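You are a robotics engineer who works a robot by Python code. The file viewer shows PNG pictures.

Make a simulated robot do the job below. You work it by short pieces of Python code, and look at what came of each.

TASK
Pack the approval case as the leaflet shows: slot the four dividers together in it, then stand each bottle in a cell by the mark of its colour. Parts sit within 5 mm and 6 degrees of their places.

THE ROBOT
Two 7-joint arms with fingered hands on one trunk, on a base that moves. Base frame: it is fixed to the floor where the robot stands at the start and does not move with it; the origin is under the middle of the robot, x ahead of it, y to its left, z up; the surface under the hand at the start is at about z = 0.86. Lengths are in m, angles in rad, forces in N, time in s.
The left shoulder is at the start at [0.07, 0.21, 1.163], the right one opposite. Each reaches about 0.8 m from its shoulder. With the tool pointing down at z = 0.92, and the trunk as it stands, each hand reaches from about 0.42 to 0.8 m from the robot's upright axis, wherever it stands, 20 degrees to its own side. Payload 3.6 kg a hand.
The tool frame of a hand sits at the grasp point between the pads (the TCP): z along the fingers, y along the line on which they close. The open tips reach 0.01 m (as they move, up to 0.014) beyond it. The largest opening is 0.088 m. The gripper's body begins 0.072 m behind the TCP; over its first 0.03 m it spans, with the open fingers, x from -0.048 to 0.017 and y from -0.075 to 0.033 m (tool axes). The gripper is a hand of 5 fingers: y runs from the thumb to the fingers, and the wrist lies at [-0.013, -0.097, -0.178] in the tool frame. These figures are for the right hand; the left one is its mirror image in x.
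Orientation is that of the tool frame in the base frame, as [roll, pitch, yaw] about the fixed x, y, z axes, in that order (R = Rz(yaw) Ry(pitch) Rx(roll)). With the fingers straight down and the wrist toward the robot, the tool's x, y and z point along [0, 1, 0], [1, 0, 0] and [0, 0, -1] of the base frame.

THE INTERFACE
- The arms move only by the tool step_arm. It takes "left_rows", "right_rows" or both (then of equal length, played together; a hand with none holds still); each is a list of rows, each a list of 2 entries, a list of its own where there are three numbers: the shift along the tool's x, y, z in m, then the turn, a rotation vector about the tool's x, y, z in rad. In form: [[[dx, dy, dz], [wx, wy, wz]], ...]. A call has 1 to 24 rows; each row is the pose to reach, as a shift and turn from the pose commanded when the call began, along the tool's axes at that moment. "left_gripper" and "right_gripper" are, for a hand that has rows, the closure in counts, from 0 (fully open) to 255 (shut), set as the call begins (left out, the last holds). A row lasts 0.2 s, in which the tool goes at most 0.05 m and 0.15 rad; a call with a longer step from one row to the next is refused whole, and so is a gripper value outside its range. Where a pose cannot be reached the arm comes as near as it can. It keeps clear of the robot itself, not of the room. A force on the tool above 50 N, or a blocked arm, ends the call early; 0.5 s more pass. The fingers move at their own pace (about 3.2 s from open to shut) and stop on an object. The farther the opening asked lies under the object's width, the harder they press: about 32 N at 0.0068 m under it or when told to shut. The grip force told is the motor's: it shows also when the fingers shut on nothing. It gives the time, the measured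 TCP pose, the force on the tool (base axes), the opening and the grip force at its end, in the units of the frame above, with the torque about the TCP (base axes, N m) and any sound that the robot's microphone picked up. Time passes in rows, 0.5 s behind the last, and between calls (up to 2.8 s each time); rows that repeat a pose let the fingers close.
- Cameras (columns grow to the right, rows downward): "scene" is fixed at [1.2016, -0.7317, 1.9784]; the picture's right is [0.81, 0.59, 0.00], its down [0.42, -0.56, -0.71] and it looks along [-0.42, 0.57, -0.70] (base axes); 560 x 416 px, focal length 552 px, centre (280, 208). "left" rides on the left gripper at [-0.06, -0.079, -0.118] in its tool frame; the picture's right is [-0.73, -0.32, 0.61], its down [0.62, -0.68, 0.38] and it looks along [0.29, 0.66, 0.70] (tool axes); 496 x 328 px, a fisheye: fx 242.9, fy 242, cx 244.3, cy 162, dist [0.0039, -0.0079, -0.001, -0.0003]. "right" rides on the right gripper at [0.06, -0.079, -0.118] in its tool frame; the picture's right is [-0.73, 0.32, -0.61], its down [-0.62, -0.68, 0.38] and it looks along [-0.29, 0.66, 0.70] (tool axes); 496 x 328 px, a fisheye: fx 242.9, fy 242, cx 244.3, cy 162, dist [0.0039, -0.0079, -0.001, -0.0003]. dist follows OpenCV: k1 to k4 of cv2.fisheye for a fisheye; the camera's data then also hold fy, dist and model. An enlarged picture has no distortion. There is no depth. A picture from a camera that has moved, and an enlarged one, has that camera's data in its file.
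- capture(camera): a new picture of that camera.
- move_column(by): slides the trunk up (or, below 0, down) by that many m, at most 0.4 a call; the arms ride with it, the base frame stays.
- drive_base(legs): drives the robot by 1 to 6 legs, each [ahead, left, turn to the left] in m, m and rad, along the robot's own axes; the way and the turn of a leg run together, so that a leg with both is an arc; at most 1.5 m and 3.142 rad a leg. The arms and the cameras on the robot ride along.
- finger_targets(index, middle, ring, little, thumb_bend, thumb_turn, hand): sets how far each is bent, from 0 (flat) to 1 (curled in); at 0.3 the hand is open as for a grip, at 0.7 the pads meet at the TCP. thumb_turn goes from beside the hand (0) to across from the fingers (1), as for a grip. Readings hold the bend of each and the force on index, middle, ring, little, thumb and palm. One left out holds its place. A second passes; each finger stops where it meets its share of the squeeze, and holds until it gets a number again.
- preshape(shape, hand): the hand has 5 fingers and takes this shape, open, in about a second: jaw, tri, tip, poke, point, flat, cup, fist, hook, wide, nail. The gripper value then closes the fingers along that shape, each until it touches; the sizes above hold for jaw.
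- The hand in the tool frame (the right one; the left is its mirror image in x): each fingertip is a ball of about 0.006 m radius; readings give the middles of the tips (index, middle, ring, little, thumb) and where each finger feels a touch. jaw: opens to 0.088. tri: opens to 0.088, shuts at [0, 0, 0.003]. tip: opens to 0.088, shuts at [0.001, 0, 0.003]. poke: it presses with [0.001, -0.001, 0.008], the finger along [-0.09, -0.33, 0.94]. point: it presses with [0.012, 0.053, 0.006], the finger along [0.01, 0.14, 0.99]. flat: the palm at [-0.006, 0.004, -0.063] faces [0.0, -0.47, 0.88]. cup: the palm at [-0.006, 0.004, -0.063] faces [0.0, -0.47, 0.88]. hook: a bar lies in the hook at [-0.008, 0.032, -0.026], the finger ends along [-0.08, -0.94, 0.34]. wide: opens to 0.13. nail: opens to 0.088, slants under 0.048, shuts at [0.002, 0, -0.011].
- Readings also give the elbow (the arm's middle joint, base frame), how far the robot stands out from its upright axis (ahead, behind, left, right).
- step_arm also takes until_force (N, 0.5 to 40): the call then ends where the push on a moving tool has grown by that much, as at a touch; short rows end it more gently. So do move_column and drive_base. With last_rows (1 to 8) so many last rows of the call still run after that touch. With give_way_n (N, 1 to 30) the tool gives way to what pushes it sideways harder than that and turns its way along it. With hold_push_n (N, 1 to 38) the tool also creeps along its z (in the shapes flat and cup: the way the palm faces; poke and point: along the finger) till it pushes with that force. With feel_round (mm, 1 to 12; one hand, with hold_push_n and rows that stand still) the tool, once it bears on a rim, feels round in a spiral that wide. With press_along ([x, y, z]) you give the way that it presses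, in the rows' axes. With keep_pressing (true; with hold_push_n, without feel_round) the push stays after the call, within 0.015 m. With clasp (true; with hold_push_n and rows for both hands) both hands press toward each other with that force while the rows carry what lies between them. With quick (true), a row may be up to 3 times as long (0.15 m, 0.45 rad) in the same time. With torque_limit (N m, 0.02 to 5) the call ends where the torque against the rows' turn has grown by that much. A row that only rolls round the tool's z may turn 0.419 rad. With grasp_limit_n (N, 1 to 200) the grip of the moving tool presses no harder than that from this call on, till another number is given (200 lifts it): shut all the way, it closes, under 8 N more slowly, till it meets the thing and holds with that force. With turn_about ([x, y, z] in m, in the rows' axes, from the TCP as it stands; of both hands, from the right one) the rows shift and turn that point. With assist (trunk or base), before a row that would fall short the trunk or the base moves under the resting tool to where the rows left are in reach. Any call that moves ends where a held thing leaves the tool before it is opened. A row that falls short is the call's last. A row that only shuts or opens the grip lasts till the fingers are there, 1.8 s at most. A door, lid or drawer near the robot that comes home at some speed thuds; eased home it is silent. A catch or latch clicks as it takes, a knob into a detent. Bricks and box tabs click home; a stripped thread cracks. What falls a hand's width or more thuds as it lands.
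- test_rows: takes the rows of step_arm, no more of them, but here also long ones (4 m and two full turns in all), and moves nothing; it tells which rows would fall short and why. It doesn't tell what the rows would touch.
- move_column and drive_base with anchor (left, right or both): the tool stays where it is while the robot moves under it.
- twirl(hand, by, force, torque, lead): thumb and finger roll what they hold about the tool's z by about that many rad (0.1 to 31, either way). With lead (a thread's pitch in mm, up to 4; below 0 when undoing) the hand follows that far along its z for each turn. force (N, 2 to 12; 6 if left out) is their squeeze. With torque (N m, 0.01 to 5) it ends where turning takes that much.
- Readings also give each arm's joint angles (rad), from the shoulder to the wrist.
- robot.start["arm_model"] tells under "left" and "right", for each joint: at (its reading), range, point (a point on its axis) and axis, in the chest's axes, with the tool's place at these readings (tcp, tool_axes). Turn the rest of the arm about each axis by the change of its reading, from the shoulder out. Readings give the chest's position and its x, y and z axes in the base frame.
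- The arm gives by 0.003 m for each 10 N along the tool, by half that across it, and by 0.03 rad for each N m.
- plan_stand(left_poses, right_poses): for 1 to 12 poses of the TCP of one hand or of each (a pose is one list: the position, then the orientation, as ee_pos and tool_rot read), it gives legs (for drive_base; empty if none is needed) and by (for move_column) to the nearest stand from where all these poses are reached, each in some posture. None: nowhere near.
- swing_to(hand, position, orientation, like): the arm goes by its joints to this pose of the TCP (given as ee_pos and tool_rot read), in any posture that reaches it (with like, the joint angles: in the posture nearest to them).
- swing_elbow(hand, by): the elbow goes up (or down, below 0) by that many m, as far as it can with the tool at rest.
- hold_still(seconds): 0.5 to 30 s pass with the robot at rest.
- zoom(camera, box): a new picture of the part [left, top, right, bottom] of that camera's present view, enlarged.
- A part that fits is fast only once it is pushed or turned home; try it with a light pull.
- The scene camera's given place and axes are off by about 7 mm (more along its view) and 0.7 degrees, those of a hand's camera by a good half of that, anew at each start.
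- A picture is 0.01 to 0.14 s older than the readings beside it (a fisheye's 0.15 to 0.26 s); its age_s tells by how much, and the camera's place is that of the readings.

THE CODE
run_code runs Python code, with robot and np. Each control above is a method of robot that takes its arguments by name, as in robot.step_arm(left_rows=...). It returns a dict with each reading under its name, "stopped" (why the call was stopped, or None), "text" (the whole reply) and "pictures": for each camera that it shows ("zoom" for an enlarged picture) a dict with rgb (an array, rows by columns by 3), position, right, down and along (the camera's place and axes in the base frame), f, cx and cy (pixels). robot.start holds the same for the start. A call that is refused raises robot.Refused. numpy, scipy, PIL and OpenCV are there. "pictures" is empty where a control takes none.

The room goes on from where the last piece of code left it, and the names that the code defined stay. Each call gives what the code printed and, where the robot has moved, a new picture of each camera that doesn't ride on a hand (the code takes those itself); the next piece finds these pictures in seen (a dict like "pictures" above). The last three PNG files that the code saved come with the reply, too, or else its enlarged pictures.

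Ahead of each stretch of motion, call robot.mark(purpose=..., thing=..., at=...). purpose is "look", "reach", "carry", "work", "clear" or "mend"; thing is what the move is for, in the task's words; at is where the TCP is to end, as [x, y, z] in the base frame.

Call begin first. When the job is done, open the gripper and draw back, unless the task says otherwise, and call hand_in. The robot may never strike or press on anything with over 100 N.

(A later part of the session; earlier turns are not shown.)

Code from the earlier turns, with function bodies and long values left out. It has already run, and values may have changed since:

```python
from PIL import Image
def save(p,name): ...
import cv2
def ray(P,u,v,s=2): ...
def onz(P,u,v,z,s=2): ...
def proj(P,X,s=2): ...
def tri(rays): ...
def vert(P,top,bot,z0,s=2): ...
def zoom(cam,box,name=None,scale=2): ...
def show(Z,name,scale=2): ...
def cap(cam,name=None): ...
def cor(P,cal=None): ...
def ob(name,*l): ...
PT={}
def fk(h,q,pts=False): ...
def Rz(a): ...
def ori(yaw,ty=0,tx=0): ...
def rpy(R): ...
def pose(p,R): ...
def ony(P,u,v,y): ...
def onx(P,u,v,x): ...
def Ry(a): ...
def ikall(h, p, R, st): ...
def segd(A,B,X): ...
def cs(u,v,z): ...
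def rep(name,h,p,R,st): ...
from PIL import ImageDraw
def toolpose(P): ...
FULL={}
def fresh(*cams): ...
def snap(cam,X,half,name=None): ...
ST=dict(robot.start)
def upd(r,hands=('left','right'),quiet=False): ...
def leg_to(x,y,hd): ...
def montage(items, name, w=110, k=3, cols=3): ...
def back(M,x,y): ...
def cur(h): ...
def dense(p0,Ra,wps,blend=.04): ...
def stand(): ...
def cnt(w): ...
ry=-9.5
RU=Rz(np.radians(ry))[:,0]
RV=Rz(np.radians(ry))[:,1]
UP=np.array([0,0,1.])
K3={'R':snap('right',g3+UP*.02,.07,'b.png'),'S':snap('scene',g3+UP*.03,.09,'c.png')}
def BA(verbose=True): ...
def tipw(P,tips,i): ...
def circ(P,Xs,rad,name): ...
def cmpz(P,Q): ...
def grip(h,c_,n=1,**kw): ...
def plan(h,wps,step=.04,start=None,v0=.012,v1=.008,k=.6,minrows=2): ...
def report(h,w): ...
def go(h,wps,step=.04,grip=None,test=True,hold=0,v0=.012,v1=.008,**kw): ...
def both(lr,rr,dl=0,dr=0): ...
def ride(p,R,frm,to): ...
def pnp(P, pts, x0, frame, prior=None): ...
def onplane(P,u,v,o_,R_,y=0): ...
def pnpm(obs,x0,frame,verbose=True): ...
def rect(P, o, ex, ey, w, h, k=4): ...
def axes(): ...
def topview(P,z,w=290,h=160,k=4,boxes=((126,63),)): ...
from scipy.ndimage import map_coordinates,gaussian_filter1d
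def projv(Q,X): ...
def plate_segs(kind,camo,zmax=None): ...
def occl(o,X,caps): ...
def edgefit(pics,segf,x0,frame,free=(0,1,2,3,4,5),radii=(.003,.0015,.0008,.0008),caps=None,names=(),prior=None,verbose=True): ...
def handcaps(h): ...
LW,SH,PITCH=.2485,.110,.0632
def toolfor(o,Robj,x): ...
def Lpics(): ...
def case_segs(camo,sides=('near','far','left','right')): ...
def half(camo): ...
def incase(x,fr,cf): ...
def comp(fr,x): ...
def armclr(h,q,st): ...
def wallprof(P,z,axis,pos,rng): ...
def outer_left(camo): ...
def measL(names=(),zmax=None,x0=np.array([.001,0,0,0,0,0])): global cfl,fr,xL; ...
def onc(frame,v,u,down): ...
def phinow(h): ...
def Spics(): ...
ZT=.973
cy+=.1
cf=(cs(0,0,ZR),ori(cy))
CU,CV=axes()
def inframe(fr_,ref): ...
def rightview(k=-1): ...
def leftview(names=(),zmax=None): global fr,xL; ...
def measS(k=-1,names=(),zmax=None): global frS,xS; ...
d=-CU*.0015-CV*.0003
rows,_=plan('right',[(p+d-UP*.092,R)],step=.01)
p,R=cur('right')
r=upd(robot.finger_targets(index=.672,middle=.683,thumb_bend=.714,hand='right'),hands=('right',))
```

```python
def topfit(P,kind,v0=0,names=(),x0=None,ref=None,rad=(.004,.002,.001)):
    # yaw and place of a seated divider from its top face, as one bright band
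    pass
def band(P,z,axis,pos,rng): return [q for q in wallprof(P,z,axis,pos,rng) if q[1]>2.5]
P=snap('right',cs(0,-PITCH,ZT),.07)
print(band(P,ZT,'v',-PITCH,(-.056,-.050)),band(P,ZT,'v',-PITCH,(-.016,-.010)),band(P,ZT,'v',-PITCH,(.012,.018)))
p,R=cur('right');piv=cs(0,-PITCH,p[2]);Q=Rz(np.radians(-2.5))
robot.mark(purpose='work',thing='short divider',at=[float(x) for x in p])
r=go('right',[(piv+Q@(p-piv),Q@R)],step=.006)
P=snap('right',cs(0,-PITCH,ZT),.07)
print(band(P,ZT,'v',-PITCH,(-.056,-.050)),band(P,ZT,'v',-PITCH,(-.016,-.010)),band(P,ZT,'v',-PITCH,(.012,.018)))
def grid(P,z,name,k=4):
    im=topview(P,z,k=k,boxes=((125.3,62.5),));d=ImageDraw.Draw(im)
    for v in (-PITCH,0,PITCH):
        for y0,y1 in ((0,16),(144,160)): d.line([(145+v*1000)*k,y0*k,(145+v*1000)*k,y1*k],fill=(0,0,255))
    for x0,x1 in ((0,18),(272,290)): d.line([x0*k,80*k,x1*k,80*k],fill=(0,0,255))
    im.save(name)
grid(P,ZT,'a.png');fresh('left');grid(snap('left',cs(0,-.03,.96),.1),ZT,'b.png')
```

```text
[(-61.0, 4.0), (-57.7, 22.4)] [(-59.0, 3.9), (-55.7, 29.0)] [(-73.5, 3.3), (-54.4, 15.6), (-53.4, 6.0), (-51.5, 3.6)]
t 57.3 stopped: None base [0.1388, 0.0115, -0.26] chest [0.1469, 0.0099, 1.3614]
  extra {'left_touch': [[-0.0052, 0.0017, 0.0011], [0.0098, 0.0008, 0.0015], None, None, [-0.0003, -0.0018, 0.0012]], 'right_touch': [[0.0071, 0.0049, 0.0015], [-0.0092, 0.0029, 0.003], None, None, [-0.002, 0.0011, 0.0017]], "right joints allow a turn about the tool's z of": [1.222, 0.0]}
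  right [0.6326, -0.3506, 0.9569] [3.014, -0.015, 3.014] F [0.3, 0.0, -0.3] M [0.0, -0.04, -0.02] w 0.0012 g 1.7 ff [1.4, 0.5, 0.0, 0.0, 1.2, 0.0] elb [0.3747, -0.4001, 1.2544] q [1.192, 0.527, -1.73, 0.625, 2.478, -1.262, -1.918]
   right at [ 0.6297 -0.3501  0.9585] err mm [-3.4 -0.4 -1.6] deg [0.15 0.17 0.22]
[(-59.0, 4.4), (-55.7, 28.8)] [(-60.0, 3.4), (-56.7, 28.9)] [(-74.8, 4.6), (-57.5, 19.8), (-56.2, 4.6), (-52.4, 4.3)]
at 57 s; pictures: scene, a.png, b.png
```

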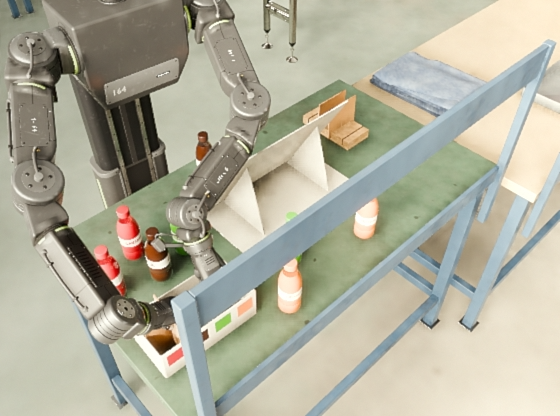

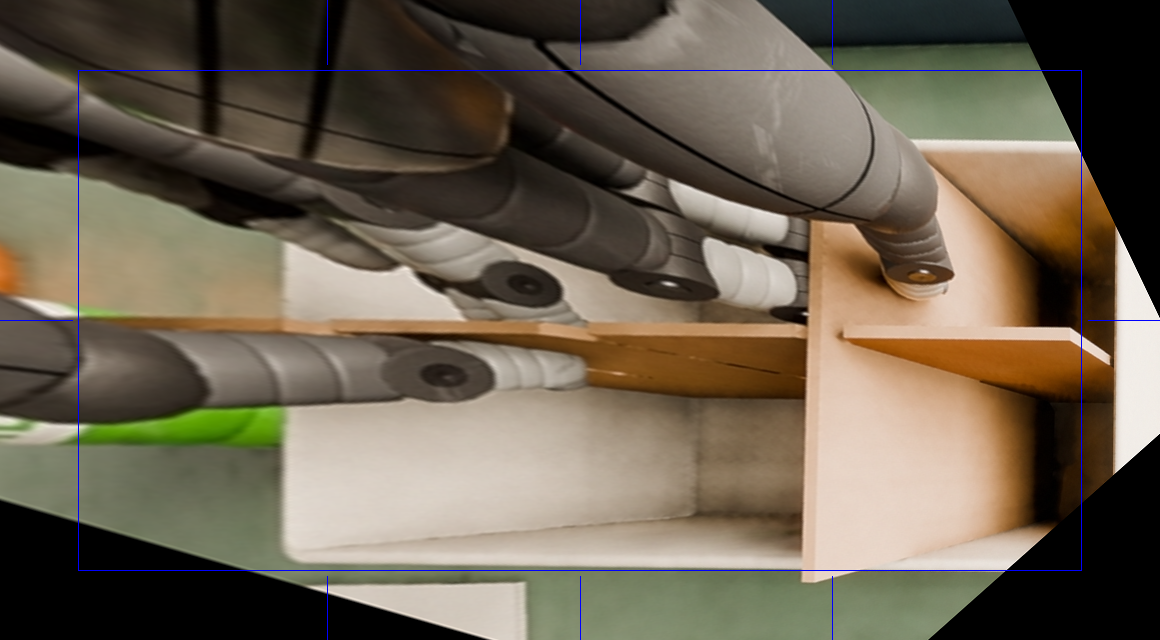

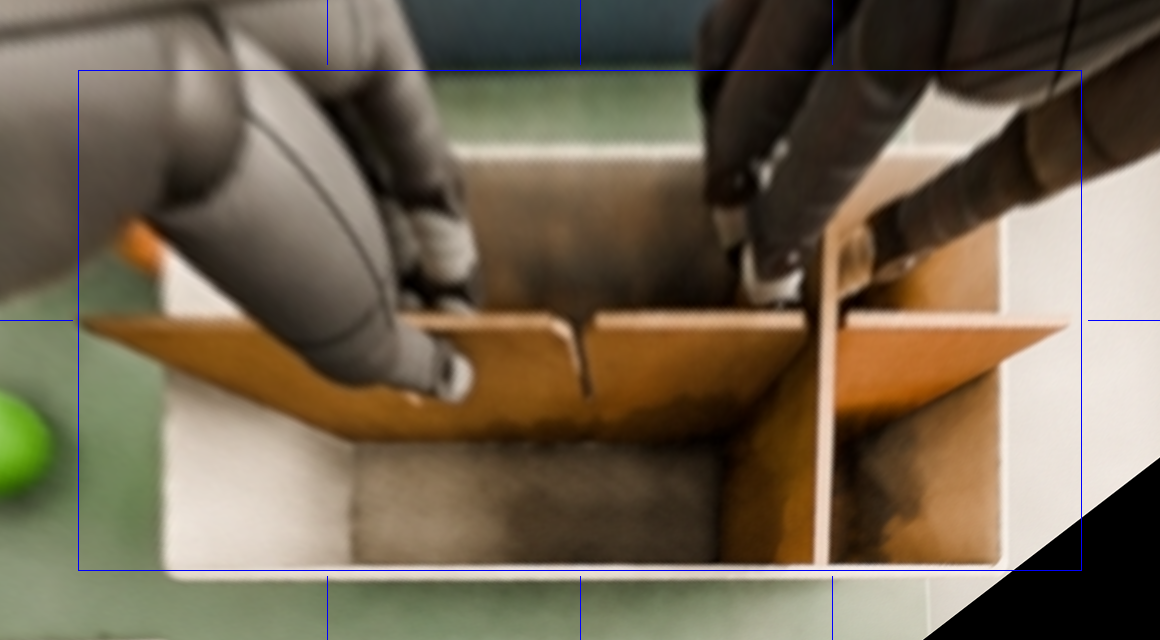

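```python
Pa=snap('right',cs(0,-PITCH,ZT),.02,'a.png');Pb=snap('left',cs(0,-PITCH,ZT),.02,'b.png')
print(cf[1].T@(cor(Pa)['position']-cs(0,0,ZT)),cf[1].T@(cor(Pb)['position']-cs(0,0,ZT)))
Image.fromarray(np.concatenate([rect(P_,cs(u_,-PITCH,ZT-.005),-CV,-UP,30,40,16) for P_,u_ in ((Pa,-.0045),(Pb,-.0017))],1)).save('c.png')
```

```text
[-0.17   -0.0367 -0.0993] [-0.0112 -0.0613 -0.1115]
at 57 s; pictures: a.png, b.png, c.png
```

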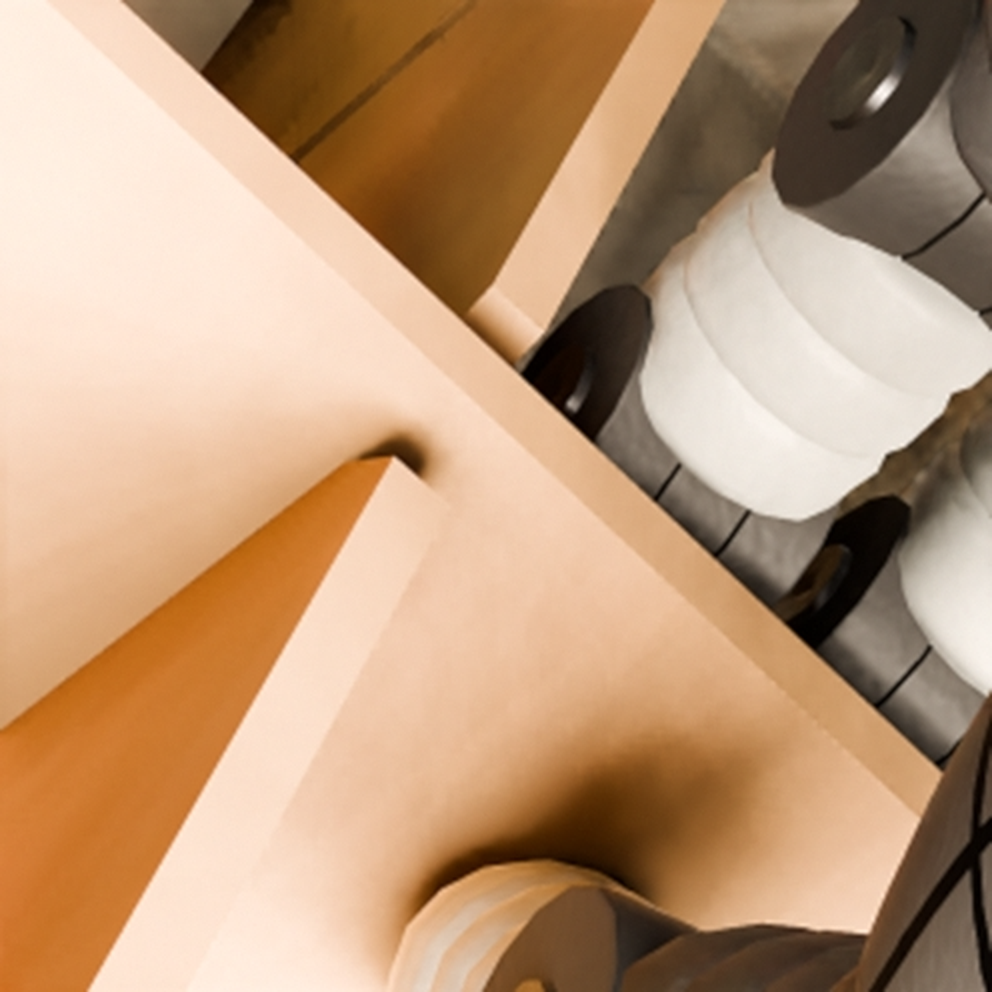

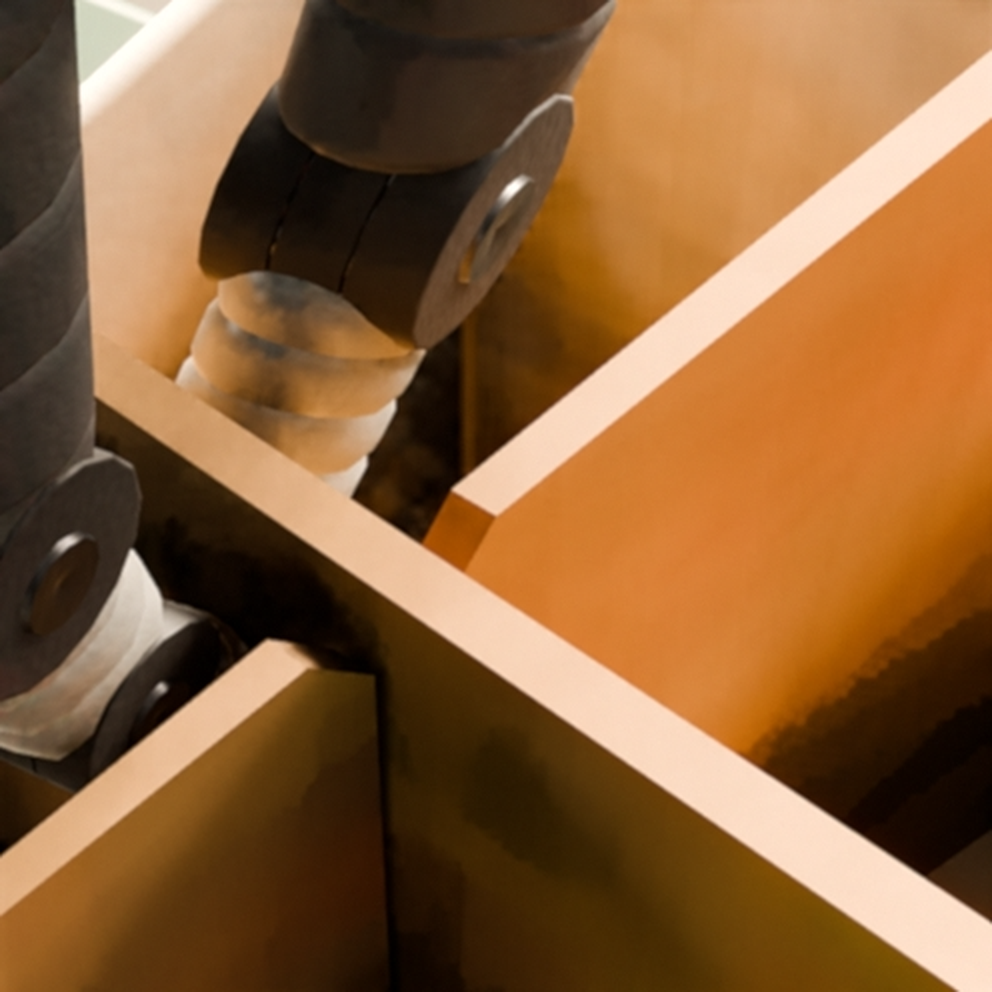

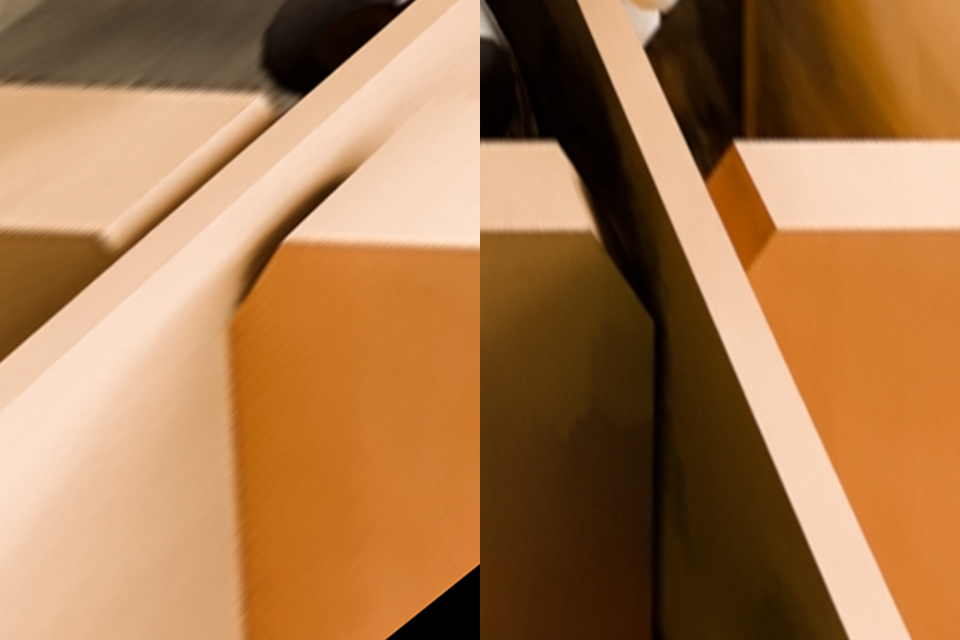

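```python
p,R=cur('right')
robot.mark(purpose='clear',thing='short divider',at=[float(x) for x in p+UP*.2])
r=upd(robot.finger_targets(index=.59,middle=.60,thumb_bend=.61,hand='right'),hands=('right',));print(r['right_fingertips'],r['right_bend'])
fresh('left','right')
Pa=snap('right',cs(0,-PITCH,ZT),.02);Pb=snap('left',cs(0,-PITCH,ZT),.02)
Image.fromarray(np.concatenate([rect(P_,cs(u_,-PITCH,ZT-.005),-CV,-UP,30,40,16) for P_,u_ in ((Pa,-.003),(Pb,-.0017))],1)).save('c.png')
grid(snap('left',cs(0,-.03,.96),.07),ZT,'b.png')
```

```text
t 58.4 stopped: None base [0.1388, 0.0115, -0.26] chest [0.1469, 0.0099, 1.3614]
  extra {'left_mean force': [-0.12, -0.3, 0.07], 'left_touch': [[-0.0055, 0.0012, 0.0016], [0.0096, 0.0015, 0.0019], None, None, [-0.0009, -0.0015, 0.0019]], 'right_mean force': [-0.12, -0.1, 0.18]}
  right [0.6326, -0.3507, 0.957] [3.014, -0.015, 3.014] F [0.1, 0.0, 0.1] M [0.0, -0.03, 0.03] w 0.0194 g 0.1 ff [0.0, 0.0, 0.1, 0.1, 0.0, 0.0] elb [0.3747, -0.4001, 1.2544] q [1.192, 0.527, -1.728, 0.625, 2.478, -1.262, -1.918]
[[0.0049, 0.0183, 0.0039], [-0.0084, 0.0173, 0.0039], [-0.0231, 0.0168, 0.001], [-0.0359, 0.0193, -0.0096], [-0.0034, -0.0153, 0.0023]] [0.59, 0.6, 0.6, 0.6, 0.61, 1.0]
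at 58 s; pictures: scene, c.png, b.png
```

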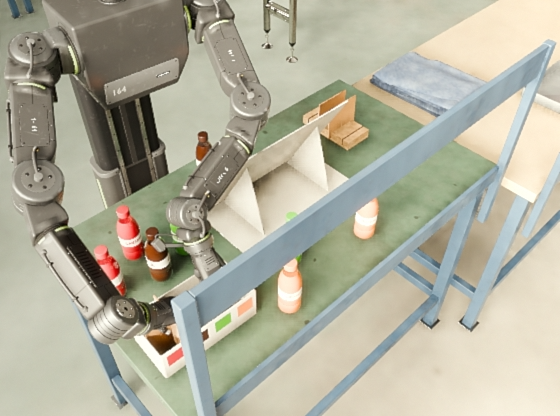

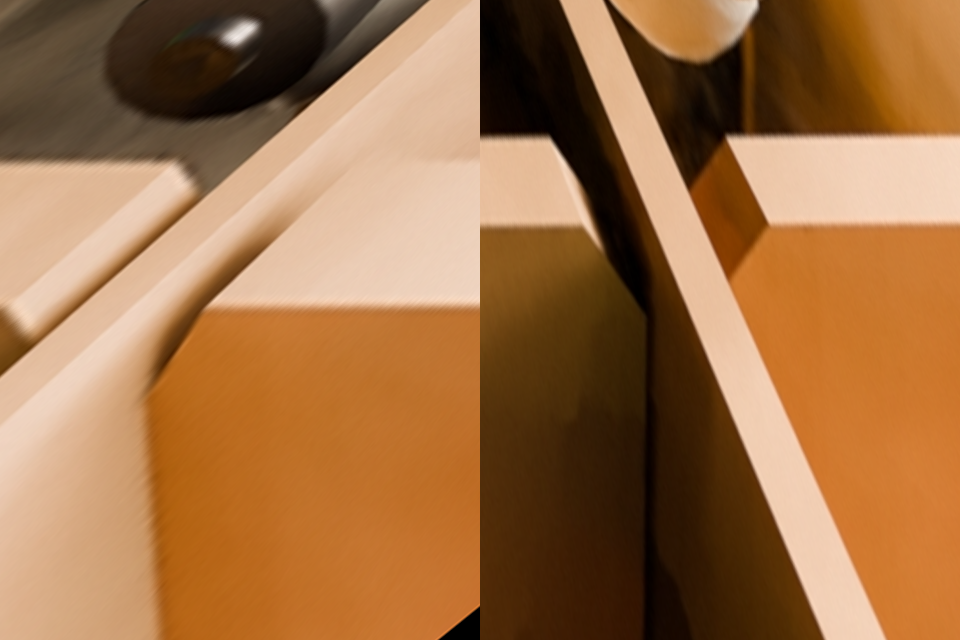

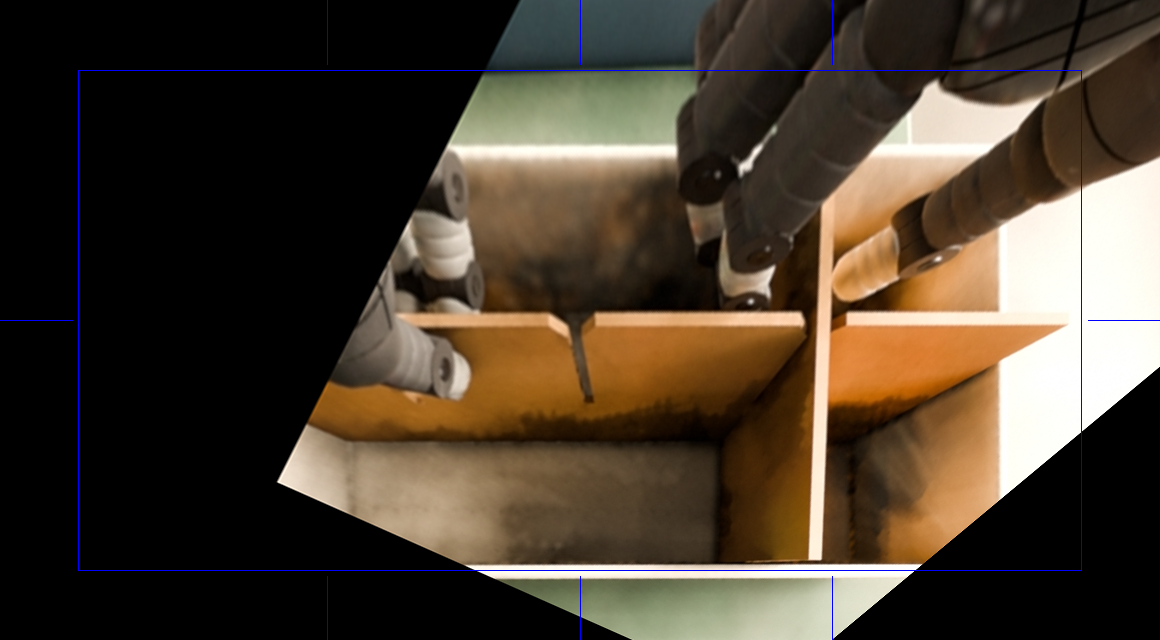

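```python
def toolpt(P,u,v,x):
    p,R=toolpose(P);o,d=ray(cor(P),u,v);o=R.T@(o-p);d=R.T@d;return o+d*(x-o[0])/d[0]
print('PIP',toolpt(K3['R'],712,168,.013),'DIP',toolpt(K3['R'],626,254,.012),'thumb IP',toolpt(K3['R'],548,555,.008))
robot.mark(purpose='clear',thing='long divider',at=[.63,.17,1.28])
r=upd(robot.finger_targets(index=.605,middle=.60,thumb_bend=.60,hand='left'),hands=('left',));print(r['left_fingertips'])
RST=(-.01,.66,-15,1.36)
p,R=cur('left');q,Q=cur('right');s_=stand()
park=ride([.46,.28,1.28],ori(0),(0,0,0),s_)
wl=[(p+UP*.2,R,.15),park]
g1=PT['S1nearB']+RV*(.0614-.021)-RU*.0004;g1[2]=.9782-.016
wr=[(q+UP*.17-CU*.02,Q,.12),ride([g1[0],g1[1]-.03,1.18],ori(ry),RST,s_)]
print(park[0],wr[-1][0])
lr,pl=plan('left',wl,.045);rr,pr=plan('right',wr,.045);print(len(lr),len(rr))
arg=both(lr,rr,dr=5)
def handpts(h,p,R):
    m=np.array([1 if h=='right' else -1,1,1])
    return np.array([p+R@(m*x) for x in ([0,0,0],[-.015,.03,-.02],[-.015,0,-.07],[-.013,-.055,-.125],[-.013,-.097,-.178],[.06,-.079,-.118])])
for i in range(0,len(arg['left_rows']),2):
    A=handpts('left',*pl[min(i,len(pl)-1)]);B=handpts('right',*(pr[min(i-5,len(pr)-1)] if i>=5 else (q,Q)))
    print(i,np.linalg.norm(A[:,None]-B[None],axis=2).min().round(3),end='; ')
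t=robot.test_rows(**arg)['text'];print(t)
```

```text
PIP [ 0.013   0.0358 -0.0248] DIP [ 0.012   0.0275 -0.0061] thumb IP [ 0.008  -0.0277 -0.0143]
t 59.7 stopped: None base [0.1388, 0.0115, -0.26] chest [0.147, 0.0099, 1.3614]
  extra {'left_mean force': [0.18, 0.16, 0.04], 'right_mean force': [0.12, -0.07, 0.07]}
  left [0.6343, -0.2401, 0.9559] [-3.022, 0.032, 1.345] F [0.5, 0.0, -0.4] M [0.01, -0.01, -0.05] w 0.0207 g 0.0 ff [0.0, 0.0, 0.0, 0.0, 0.1, 0.1] elb [0.5115, 0.0687, 1.239] q [1.168, -0.105, -1.74, 1.061, 0.719, -1.14, 1.484]
[[-0.0058, 0.0175, 0.003], [0.0101, 0.0169, 0.0027], [0.0232, 0.02, -0.0001], [0.0351, 0.0209, -0.0093], [0.0028, -0.0173, 0.002]]
[0.6628 0.1647 1.28  ] [ 0.6504 -0.1518  1.18  ]
16 18
0 0.085; 2 0.106; 4 0.176; 6 0.236; 8 0.275; 10 0.325; 12 0.387; 14 0.398; 16 0.349; 18 0.291; 20 0.245; 22 0.23; every row is in reach
left fingertips at the last pose, as now bent (base frame): [[0.677, 0.156, 1.278], [0.681, 0.171, 1.278], [0.686, 0.183, 1.281], [0.691, 0.194, 1.291], [0.645, 0.173, 1.279]]
right fingertips at the last pose, as now bent (base frame): [[0.671, -0.149, 1.174], [0.668, -0.163, 1.175], [0.666, -0.176, 1.177], [0.666, -0.189, 1.189], [0.636, -0.151, 1.176]]
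at 60 s; pictures: scene
```

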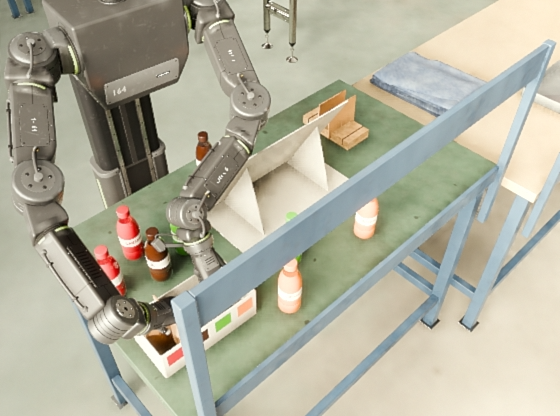

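```python
r=upd(robot.step_arm(**arg));report('left',wl[-1]);report('right',wr[-1])
fresh('scene')
P=snap('right',cs(0,0,.96),.15,'a.png');grid(P,ZT,'b.png');x=snap('scene',cs(0,-.05,.95),.13,'c.png')
```

```text
t 65.6 stopped: None base [0.1388, 0.0115, -0.26] chest [0.1456, 0.012, 1.361]
  extra {"left joints allow a turn about the tool's z of": [1.745, -1.047], "right joints allow a turn about the tool's z of": [1.396, -2.094]}
  left [0.6621, 0.1643, 1.2802] [3.142, 0.001, 1.316] F [0.5, -0.6, -1.2] M [-0.02, -0.02, 0.0] w 0.02 g 0.1 ff [0.0, 0.0, 0.1, 0.1, 0.1, 0.1] elb [0.4247, 0.454, 1.4214] q [2.262, 1.295, -1.983, 2.21, 1.354, -1.271, 0.946]
  right [0.6539, -0.1521, 1.1799] [3.136, 0.004, 1.406] F [0.3, -0.2, -0.1] M [-0.01, -0.01, 0.02] w 0.0197 g 0.0 ff [0.1, 0.0, 0.0, 0.0, 0.0, 0.0] elb [0.3963, -0.3683, 1.4662] q [1.984, 0.401, -2.066, 1.881, 1.134, -1.051, 1.567]
   left at [0.6621 0.1655 1.2805] err mm [-0.7  0.8  0.5] deg [-0.03  0.02  0.04]
   right at [ 0.6534 -0.1525  1.18  ] err mm [ 3.  -0.7  0. ] deg [-0.31 -0.43 -0.27]
at 66 s; pictures: scene, a.png, b.png, c.png
```

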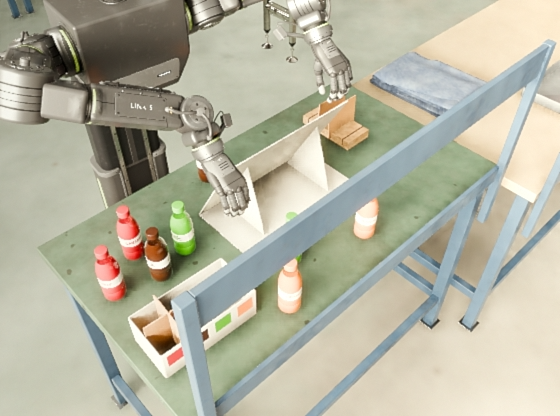

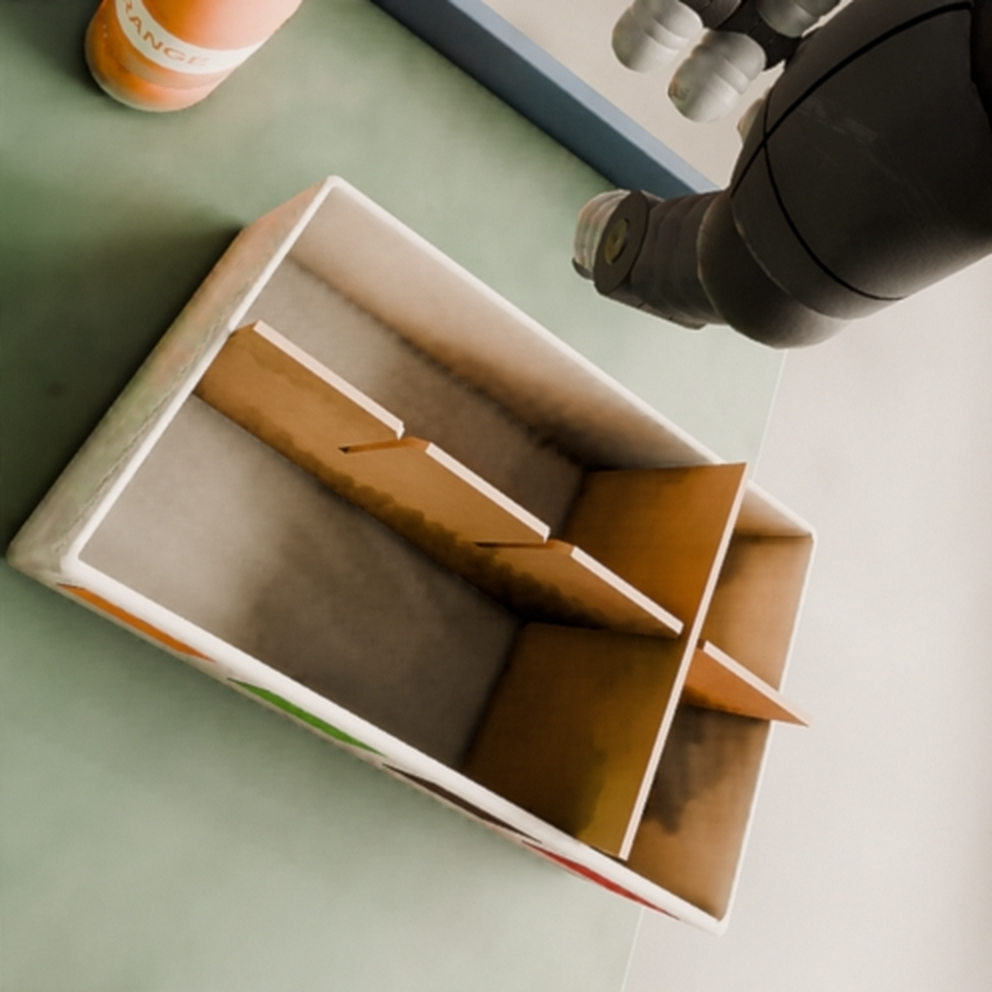

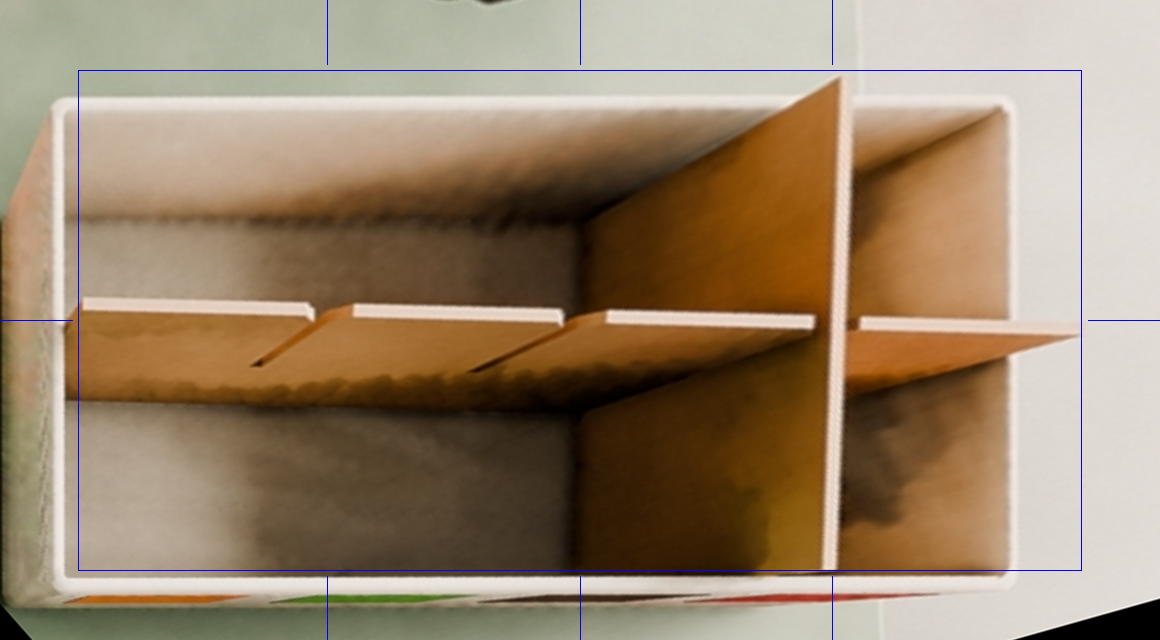

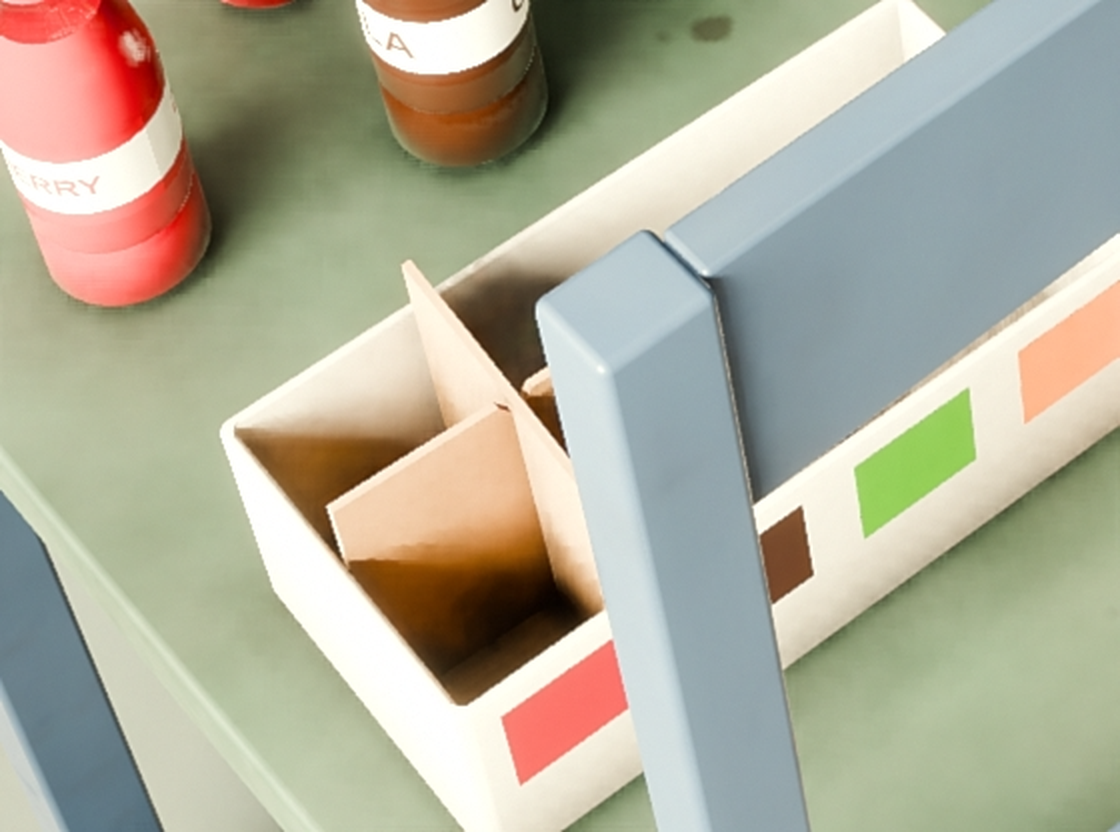

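```python
robot.mark(purpose='reach',thing='short divider',at=[float(x) for x in g1])
r=upd(robot.drive_base(legs=[leg_to(-.016,.662,-15)]),hands=('right',))
assert r['stopped'] is None
r=go('right',[(g1-RU*.002+UP*.1,ori(ry),.05),(g1-RU*.002+UP*.035,ori(ry))],grip=cnt(.024))
def rackfit(o,lean,names=('a.png',)):
    ref=(o,ori(ry,0,lean));fresh('left','right')
    P=snap('right',o-UP*.02,.075)
    x=edgefit([P],lambda c_:plate_segs('S',c_,.08),np.zeros(6),ref,free=(0,1,2),radii=(.0018,.0012,.0008),names=names,prior=lambda x:x[:3]*100)
    return comp(ref,x)
o1=rackfit((PT['S1far']+PT['S1near'])/2,-2)
print(o1[0],ST['right_shape'],ST['right_fingertips'])
```

```text
t 69.5 stopped: None base [-0.0107, 0.6577, -0.279] chest [-0.0061, 0.6538, 1.3606]
  right [0.4972, 0.4805, 1.1783] [3.137, 0.002, 1.387] F [-1.1, -0.2, 0.0] M [0.02, 0.02, -0.03] w 0.0197 g 0.0 ff [0.0, 0.0, 0.0, 0.1, 0.0, 0.1] elb [0.2362, 0.269, 1.4684] q [1.983, 0.403, -2.066, 1.881, 1.134, -1.049, 1.566]
t 71.4 stopped: None base [-0.0106, 0.6577, -0.279] chest [-0.0068, 0.6569, 1.3622]
  extra {"right joints allow a turn about the tool's z of": [1.571, -0.873]}
  right [0.4898, 0.5256, 0.9959] [-3.14, -0.001, 1.405] F [0.3, -0.1, 0.9] M [0.02, 0.01, -0.01] w 0.0224 g 0.1 ff [0.0, 0.0, 0.0, 0.0, 0.2, 0.0] elb [0.2772, 0.3108, 1.3359] q [1.534, 0.223, -2.147, 1.679, 0.688, -1.016, 1.82]
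   right at [0.4908 0.5258 0.9968] err mm [ 0.4  0.5 -0.4] deg [ 0.18  0.01 -0.07]
fit mm [-0.3  1.  -0.4] deg [0. 0. 0.] n [151] med res 0.1
[0.4935 0.5461 0.9785] jaw [[0.0049, 0.0183, 0.0039], [-0.0086, 0.018, 0.0036], [-0.0226, 0.0181, 0.0016], [-0.0357, 0.0194, -0.011], [0.0005, -0.0195, 0.0034]]
at 71 s; pictures: scene, a.png
```

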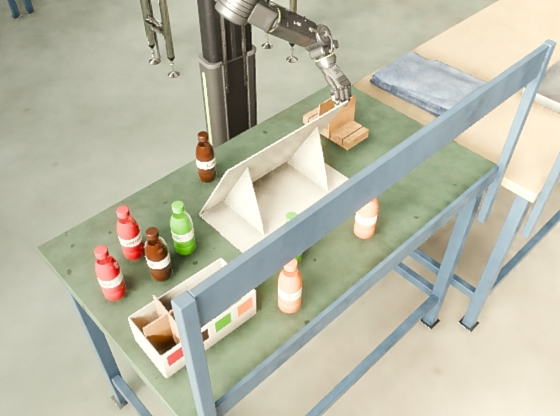

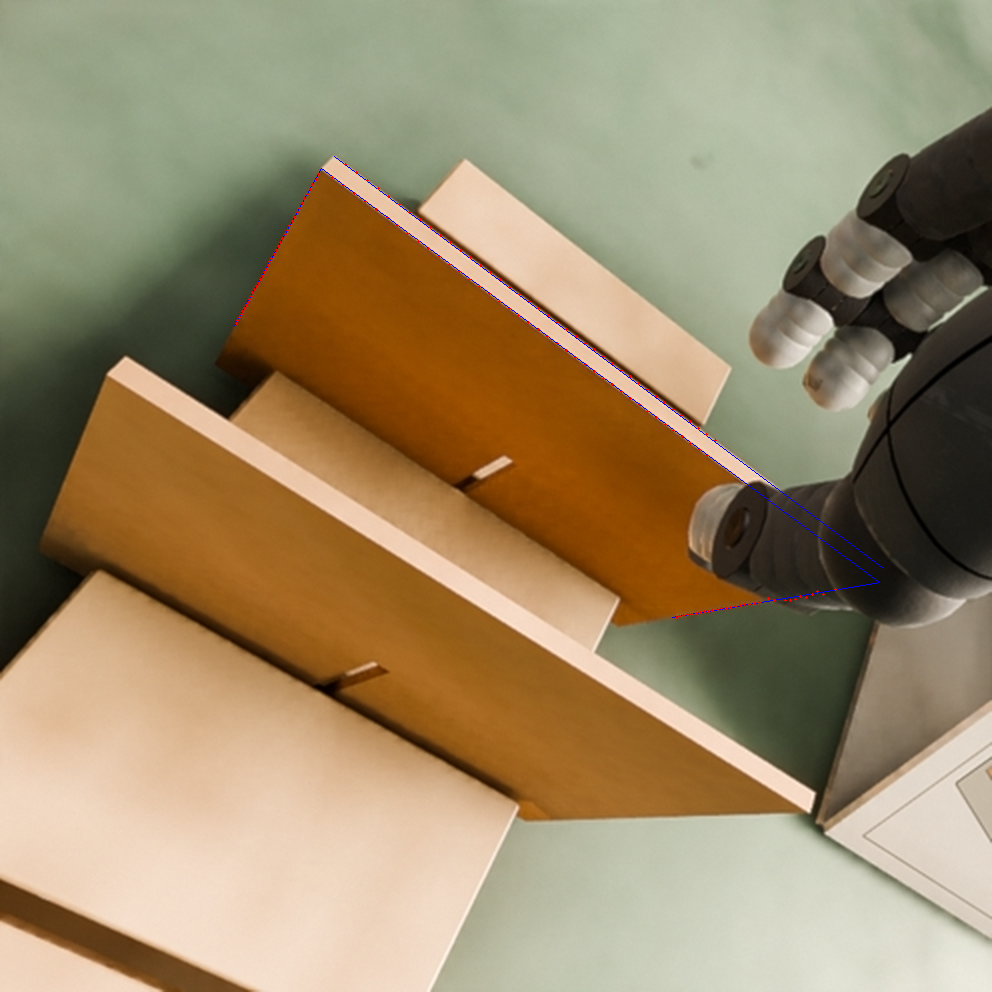

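```python
g1=o1[0]+RU*.0022-RV*.0215-UP*.016
r=go('right',[(g1,ori(ry))],step=.015)
r=upd(robot.finger_targets(index=.722,middle=.705,thumb_bend=.725,hand='right'),hands=('right',));print(r['right_fingertips'],r['right_bend'])
fresh('right');frS=toolpose(FULL['right'])
xS=edgefit(Spics(),lambda c_:plate_segs('S',c_,.08),[.0215,0,-.016,0,0,0],frS,names=('a.png',),radii=(.0018,.0012,.0008))
```

```text
t 72.6 stopped: None base [-0.0106, 0.6577, -0.279] chest [-0.0066, 0.6572, 1.3587]
  extra {"right joints allow a turn about the tool's z of": [1.571, -0.873]}
  right [0.4923, 0.5259, 0.962] [3.14, 0.006, 1.406] F [-0.1, -0.1, 0.1] M [0.01, 0.0, 0.02] w 0.0224 g 0.0 ff [0.0, 0.0, 0.1, 0.0, 0.1, 0.1] elb [0.278, 0.314, 1.3011] q [1.428, 0.218, -2.117, 1.602, 0.613, -1.016, 1.794]
   right at [0.4917 0.5255 0.964 ] err mm [-0.4  0.9  1.5] deg [-0.34 -0.15  0.  ]
t 73.8 stopped: None base [-0.0106, 0.6577, -0.279] chest [-0.0066, 0.6571, 1.3587]
  extra {'left_mean force': [-0.13, 0.04, 0.32], 'right_mean force': [0.18, -0.23, -0.08], 'right_touch': [[0.0049, -0.0001, 0.0001], [-0.0104, -0.0004, 0.0035], None, None, [-0.0007, -0.0036, 0.0017]]}
  right [0.4924, 0.5258, 0.9618] [3.14, 0.006, 1.406] F [0.4, 0.0, 0.1] M [0.0, 0.03, -0.03] w 0.0003 g 10.9 ff [11.1, 0.8, 0.1, 0.0, 11.6, 0.1] elb [0.2783, 0.3134, 1.3029] q [1.428, 0.218, -2.117, 1.6, 0.611, -1.016, 1.794]
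[[0.0056, 0.002, 0.0006], [-0.0108, 0.0049, 0.0031], [-0.0226, 0.0181, 0.0016], [-0.0357, 0.0194, -0.011], [0.0007, -0.007, 0.0018]] [0.72, 0.7, 0.59, 0.6, 0.68, 1.0]
fit mm [ 20.6  -2.4 -16.8] deg [-2.05  0.46 -0.41] n [155] med res 0.05
at 74 s; pictures: scene, a.png
```

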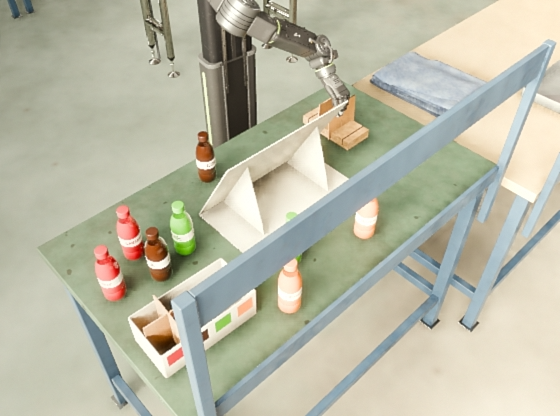

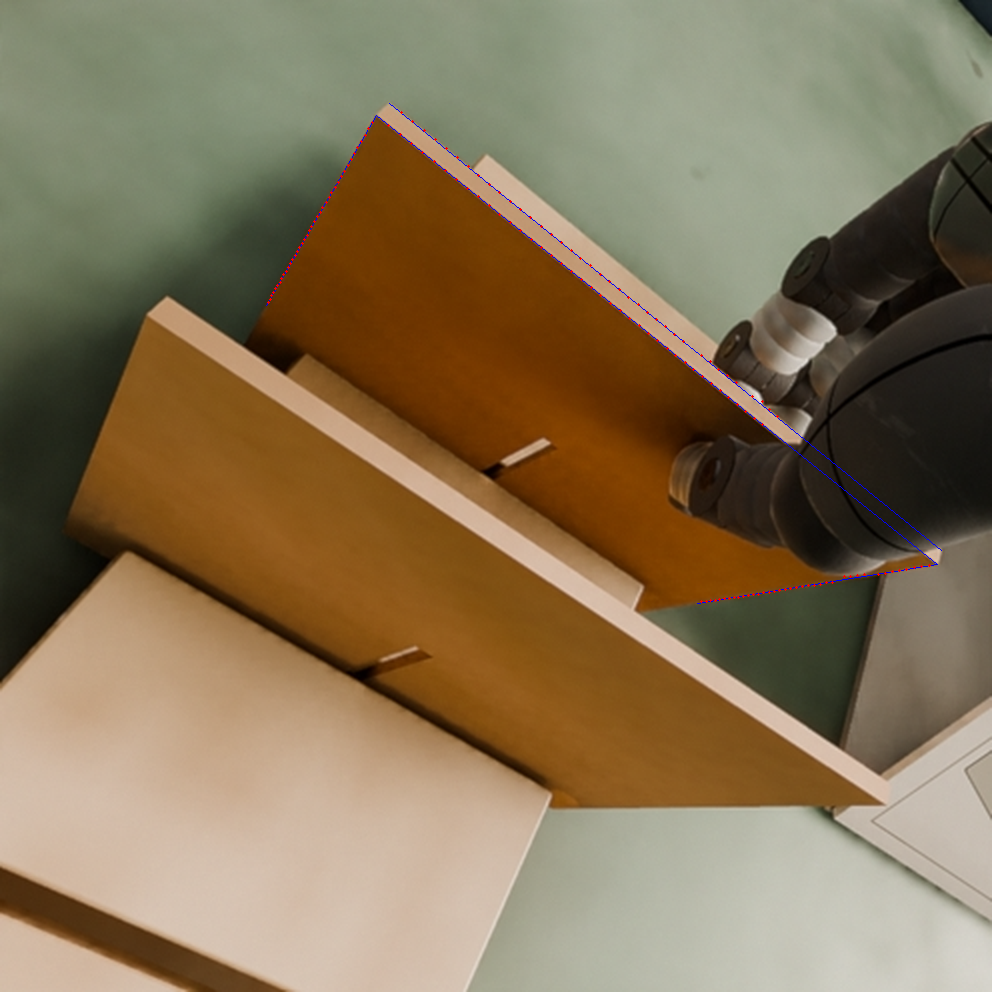

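```python
r=upd(robot.finger_targets(middle=.719,hand='right'),hands=('right',));print(r['right_fingertips'],r['right_bend'])
ff=r['right_finger forces']
CST=(.15,-.01,-12,1.36)
if 2<ff[1]<5.5:
    p,R=cur('right')
    pc,Rc=ride(cs(.0,0,1.255),ori(cy+80),CST,stand());print(pc);rep('c','right',pc,Rc,stand())
    robot.mark(purpose='carry',thing='short divider',at=[float(x) for x in cs(.02,0,.957)])
    r=go('right',[(p+UP*.2,R,.08),(pc,Rc)],step=.045,v0=.005)
    frS=toolpose(FULL['right']);ps=Spics();show(ps[0],'a.png')
```

```text
t 74.7 stopped: None base [-0.0106, 0.6577, -0.279] chest [-0.0067, 0.6571, 1.3587]
  extra {'left_mean force': [-0.05, -0.04, 0.03], 'right_mean force': [0.22, 0.02, 0.33], 'right_touch': [[0.0047, 0.0004, 0.0033], [-0.0079, -0.0001, 0.0021], None, None, [0.0004, -0.0026, 0.0024]]}
  right [0.4924, 0.5258, 0.9621] [3.138, 0.004, 1.408] F [0.8, -0.2, 0.5] M [0.04, 0.0, -0.02] w 0.0003 g 15.2 ff [9.1, 6.0, 0.0, 0.1, 14.9, 0.1] elb [0.2766, 0.3125, 1.3014] q [1.428, 0.218, -2.117, 1.602, 0.611, -1.016, 1.794]
[[0.0054, 0.0037, 0.0023], [-0.0076, 0.0044, 0.0007], [-0.0226, 0.0181, 0.0016], [-0.0357, 0.0194, -0.011], [0.0007, -0.0061, 0.0014]] [0.71, 0.71, 0.59, 0.6, 0.71, 1.0]
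at 75 s; pictures: scene
```

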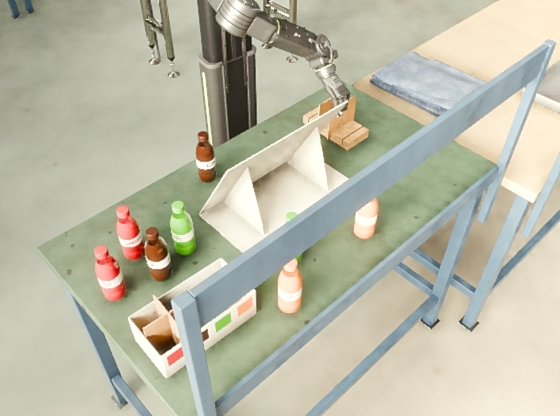

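```python
p,R=cur('right')
pc,Rc=ride(cs(.0,0,1.255),ori(cy+80),CST,stand());print(pc);rep('c','right',pc,Rc,stand())
robot.mark(purpose='carry',thing='short divider',at=[float(x) for x in cs(.02,0,.957)])
r=go('right',[(p+UP*.2,R,.08),(pc,Rc)],step=.045,v0=.005)
frS=toolpose(FULL['right']);ps=Spics()
def fitS_global(ps,name='a.png'):
    best=None
    for rx in (-6,-2,2,6):
        for rz in (-4,0,4):
            x0=np.array([.021,np.radians(rz)*.021+np.radians(rx)*.018-.0005,-.0165,np.radians(rx),0,np.radians(rz)])
            try: x=edgefit(ps,lambda c_:plate_segs('S',c_),x0,frS,verbose=False,radii=(.003,.0015,.0008))
            except Exception: continue
            Q=cor(ps[0]);o,Ro=comp(frS,x);camo=Ro.T@(Q['position']-o)
            X=np.concatenate([np.linspace(a_,b_,40) for a_,b_ in plate_segs('S',camo)]);uv,_=projv(Q,o+X@Ro.T)
            im=cv2.GaussianBlur(ps[0]['rgb'].astype(np.float32),(0,0),.7);G=np.sqrt((cv2.Sobel(im,-1,1,0)**2+cv2.Sobel(im,-1,0,1)**2).sum(2))
            sc=np.minimum(map_coordinates(G,[uv[:,1]-.5,uv[:,0]-.5],order=1),100).mean()
            if best is None or sc>best[0]: best=(sc,x)
    return edgefit(ps,lambda c_:plate_segs('S',c_),best[1],frS,names=(name,),radii=(.001,.0008))
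xS=fitS_global(ps)
if r['stopped'] is None and r['right_grasp_force']>8:
    r=upd(robot.drive_base(legs=[leg_to(.144,-.008,-12)]),hands=('right',))
```

```text
[0.4505 0.3548 1.255 ]
c          d=0.46 mg 0.40 | phi 76..128 Ez 1.35..1.51 clr 0.348
t 79.2 stopped: None base [-0.0106, 0.6577, -0.279] chest [-0.0079, 0.6546, 1.3619]
  extra {'right_touch': [[0.0046, 0.0, 0.0027], [-0.008, -0.001, 0.0027], None, None, [0.001, -0.0032, 0.0022]], "right joints allow a turn about the tool's z of": [2.793, -0.524]}
  right [0.4524, 0.3547, 1.2535] [-3.138, -0.008, 2.698] F [0.0, 0.2, 0.0] M [-0.01, -0.01, 0.0] w 0.0003 g 14.6 ff [8.7, 5.9, 0.1, 0.1, 14.7, 0.0] elb [0.1453, 0.1653, 1.4098] q [1.805, 0.883, -1.682, 1.59, 2.161, -1.157, -0.775]
   right at [0.451  0.355  1.2535] err mm [ 0.5  0.2 -1.5] deg [ 0.11  0.55 -0.15]
fit mm [ 23.1  -3.4 -19.7] deg [-5.88 -4.39  1.94] n [196] med res 0.05
t 83.5 stopped: None base [0.1534, -0.0165, -0.197] chest [0.1561, -0.0131, 1.3605]
  extra {'right_touch': [[0.0051, 0.0008, 0.0032], [-0.0073, -0.0009, 0.0023], None, None, [0.0016, -0.0037, 0.0012]]}
  right [0.6376, -0.2782, 1.253] [-3.139, -0.011, 2.773] F [-0.5, 0.4, 1.0] M [0.01, -0.02, 0.01] w 0.0003 g 15.2 ff [8.8, 5.9, 0.0, 0.0, 14.6, 0.0] elb [0.3429, -0.4873, 1.4086] q [1.805, 0.881, -1.682, 1.592, 2.159, -1.155, -0.771]
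at 84 s; pictures: scene, a.png
```

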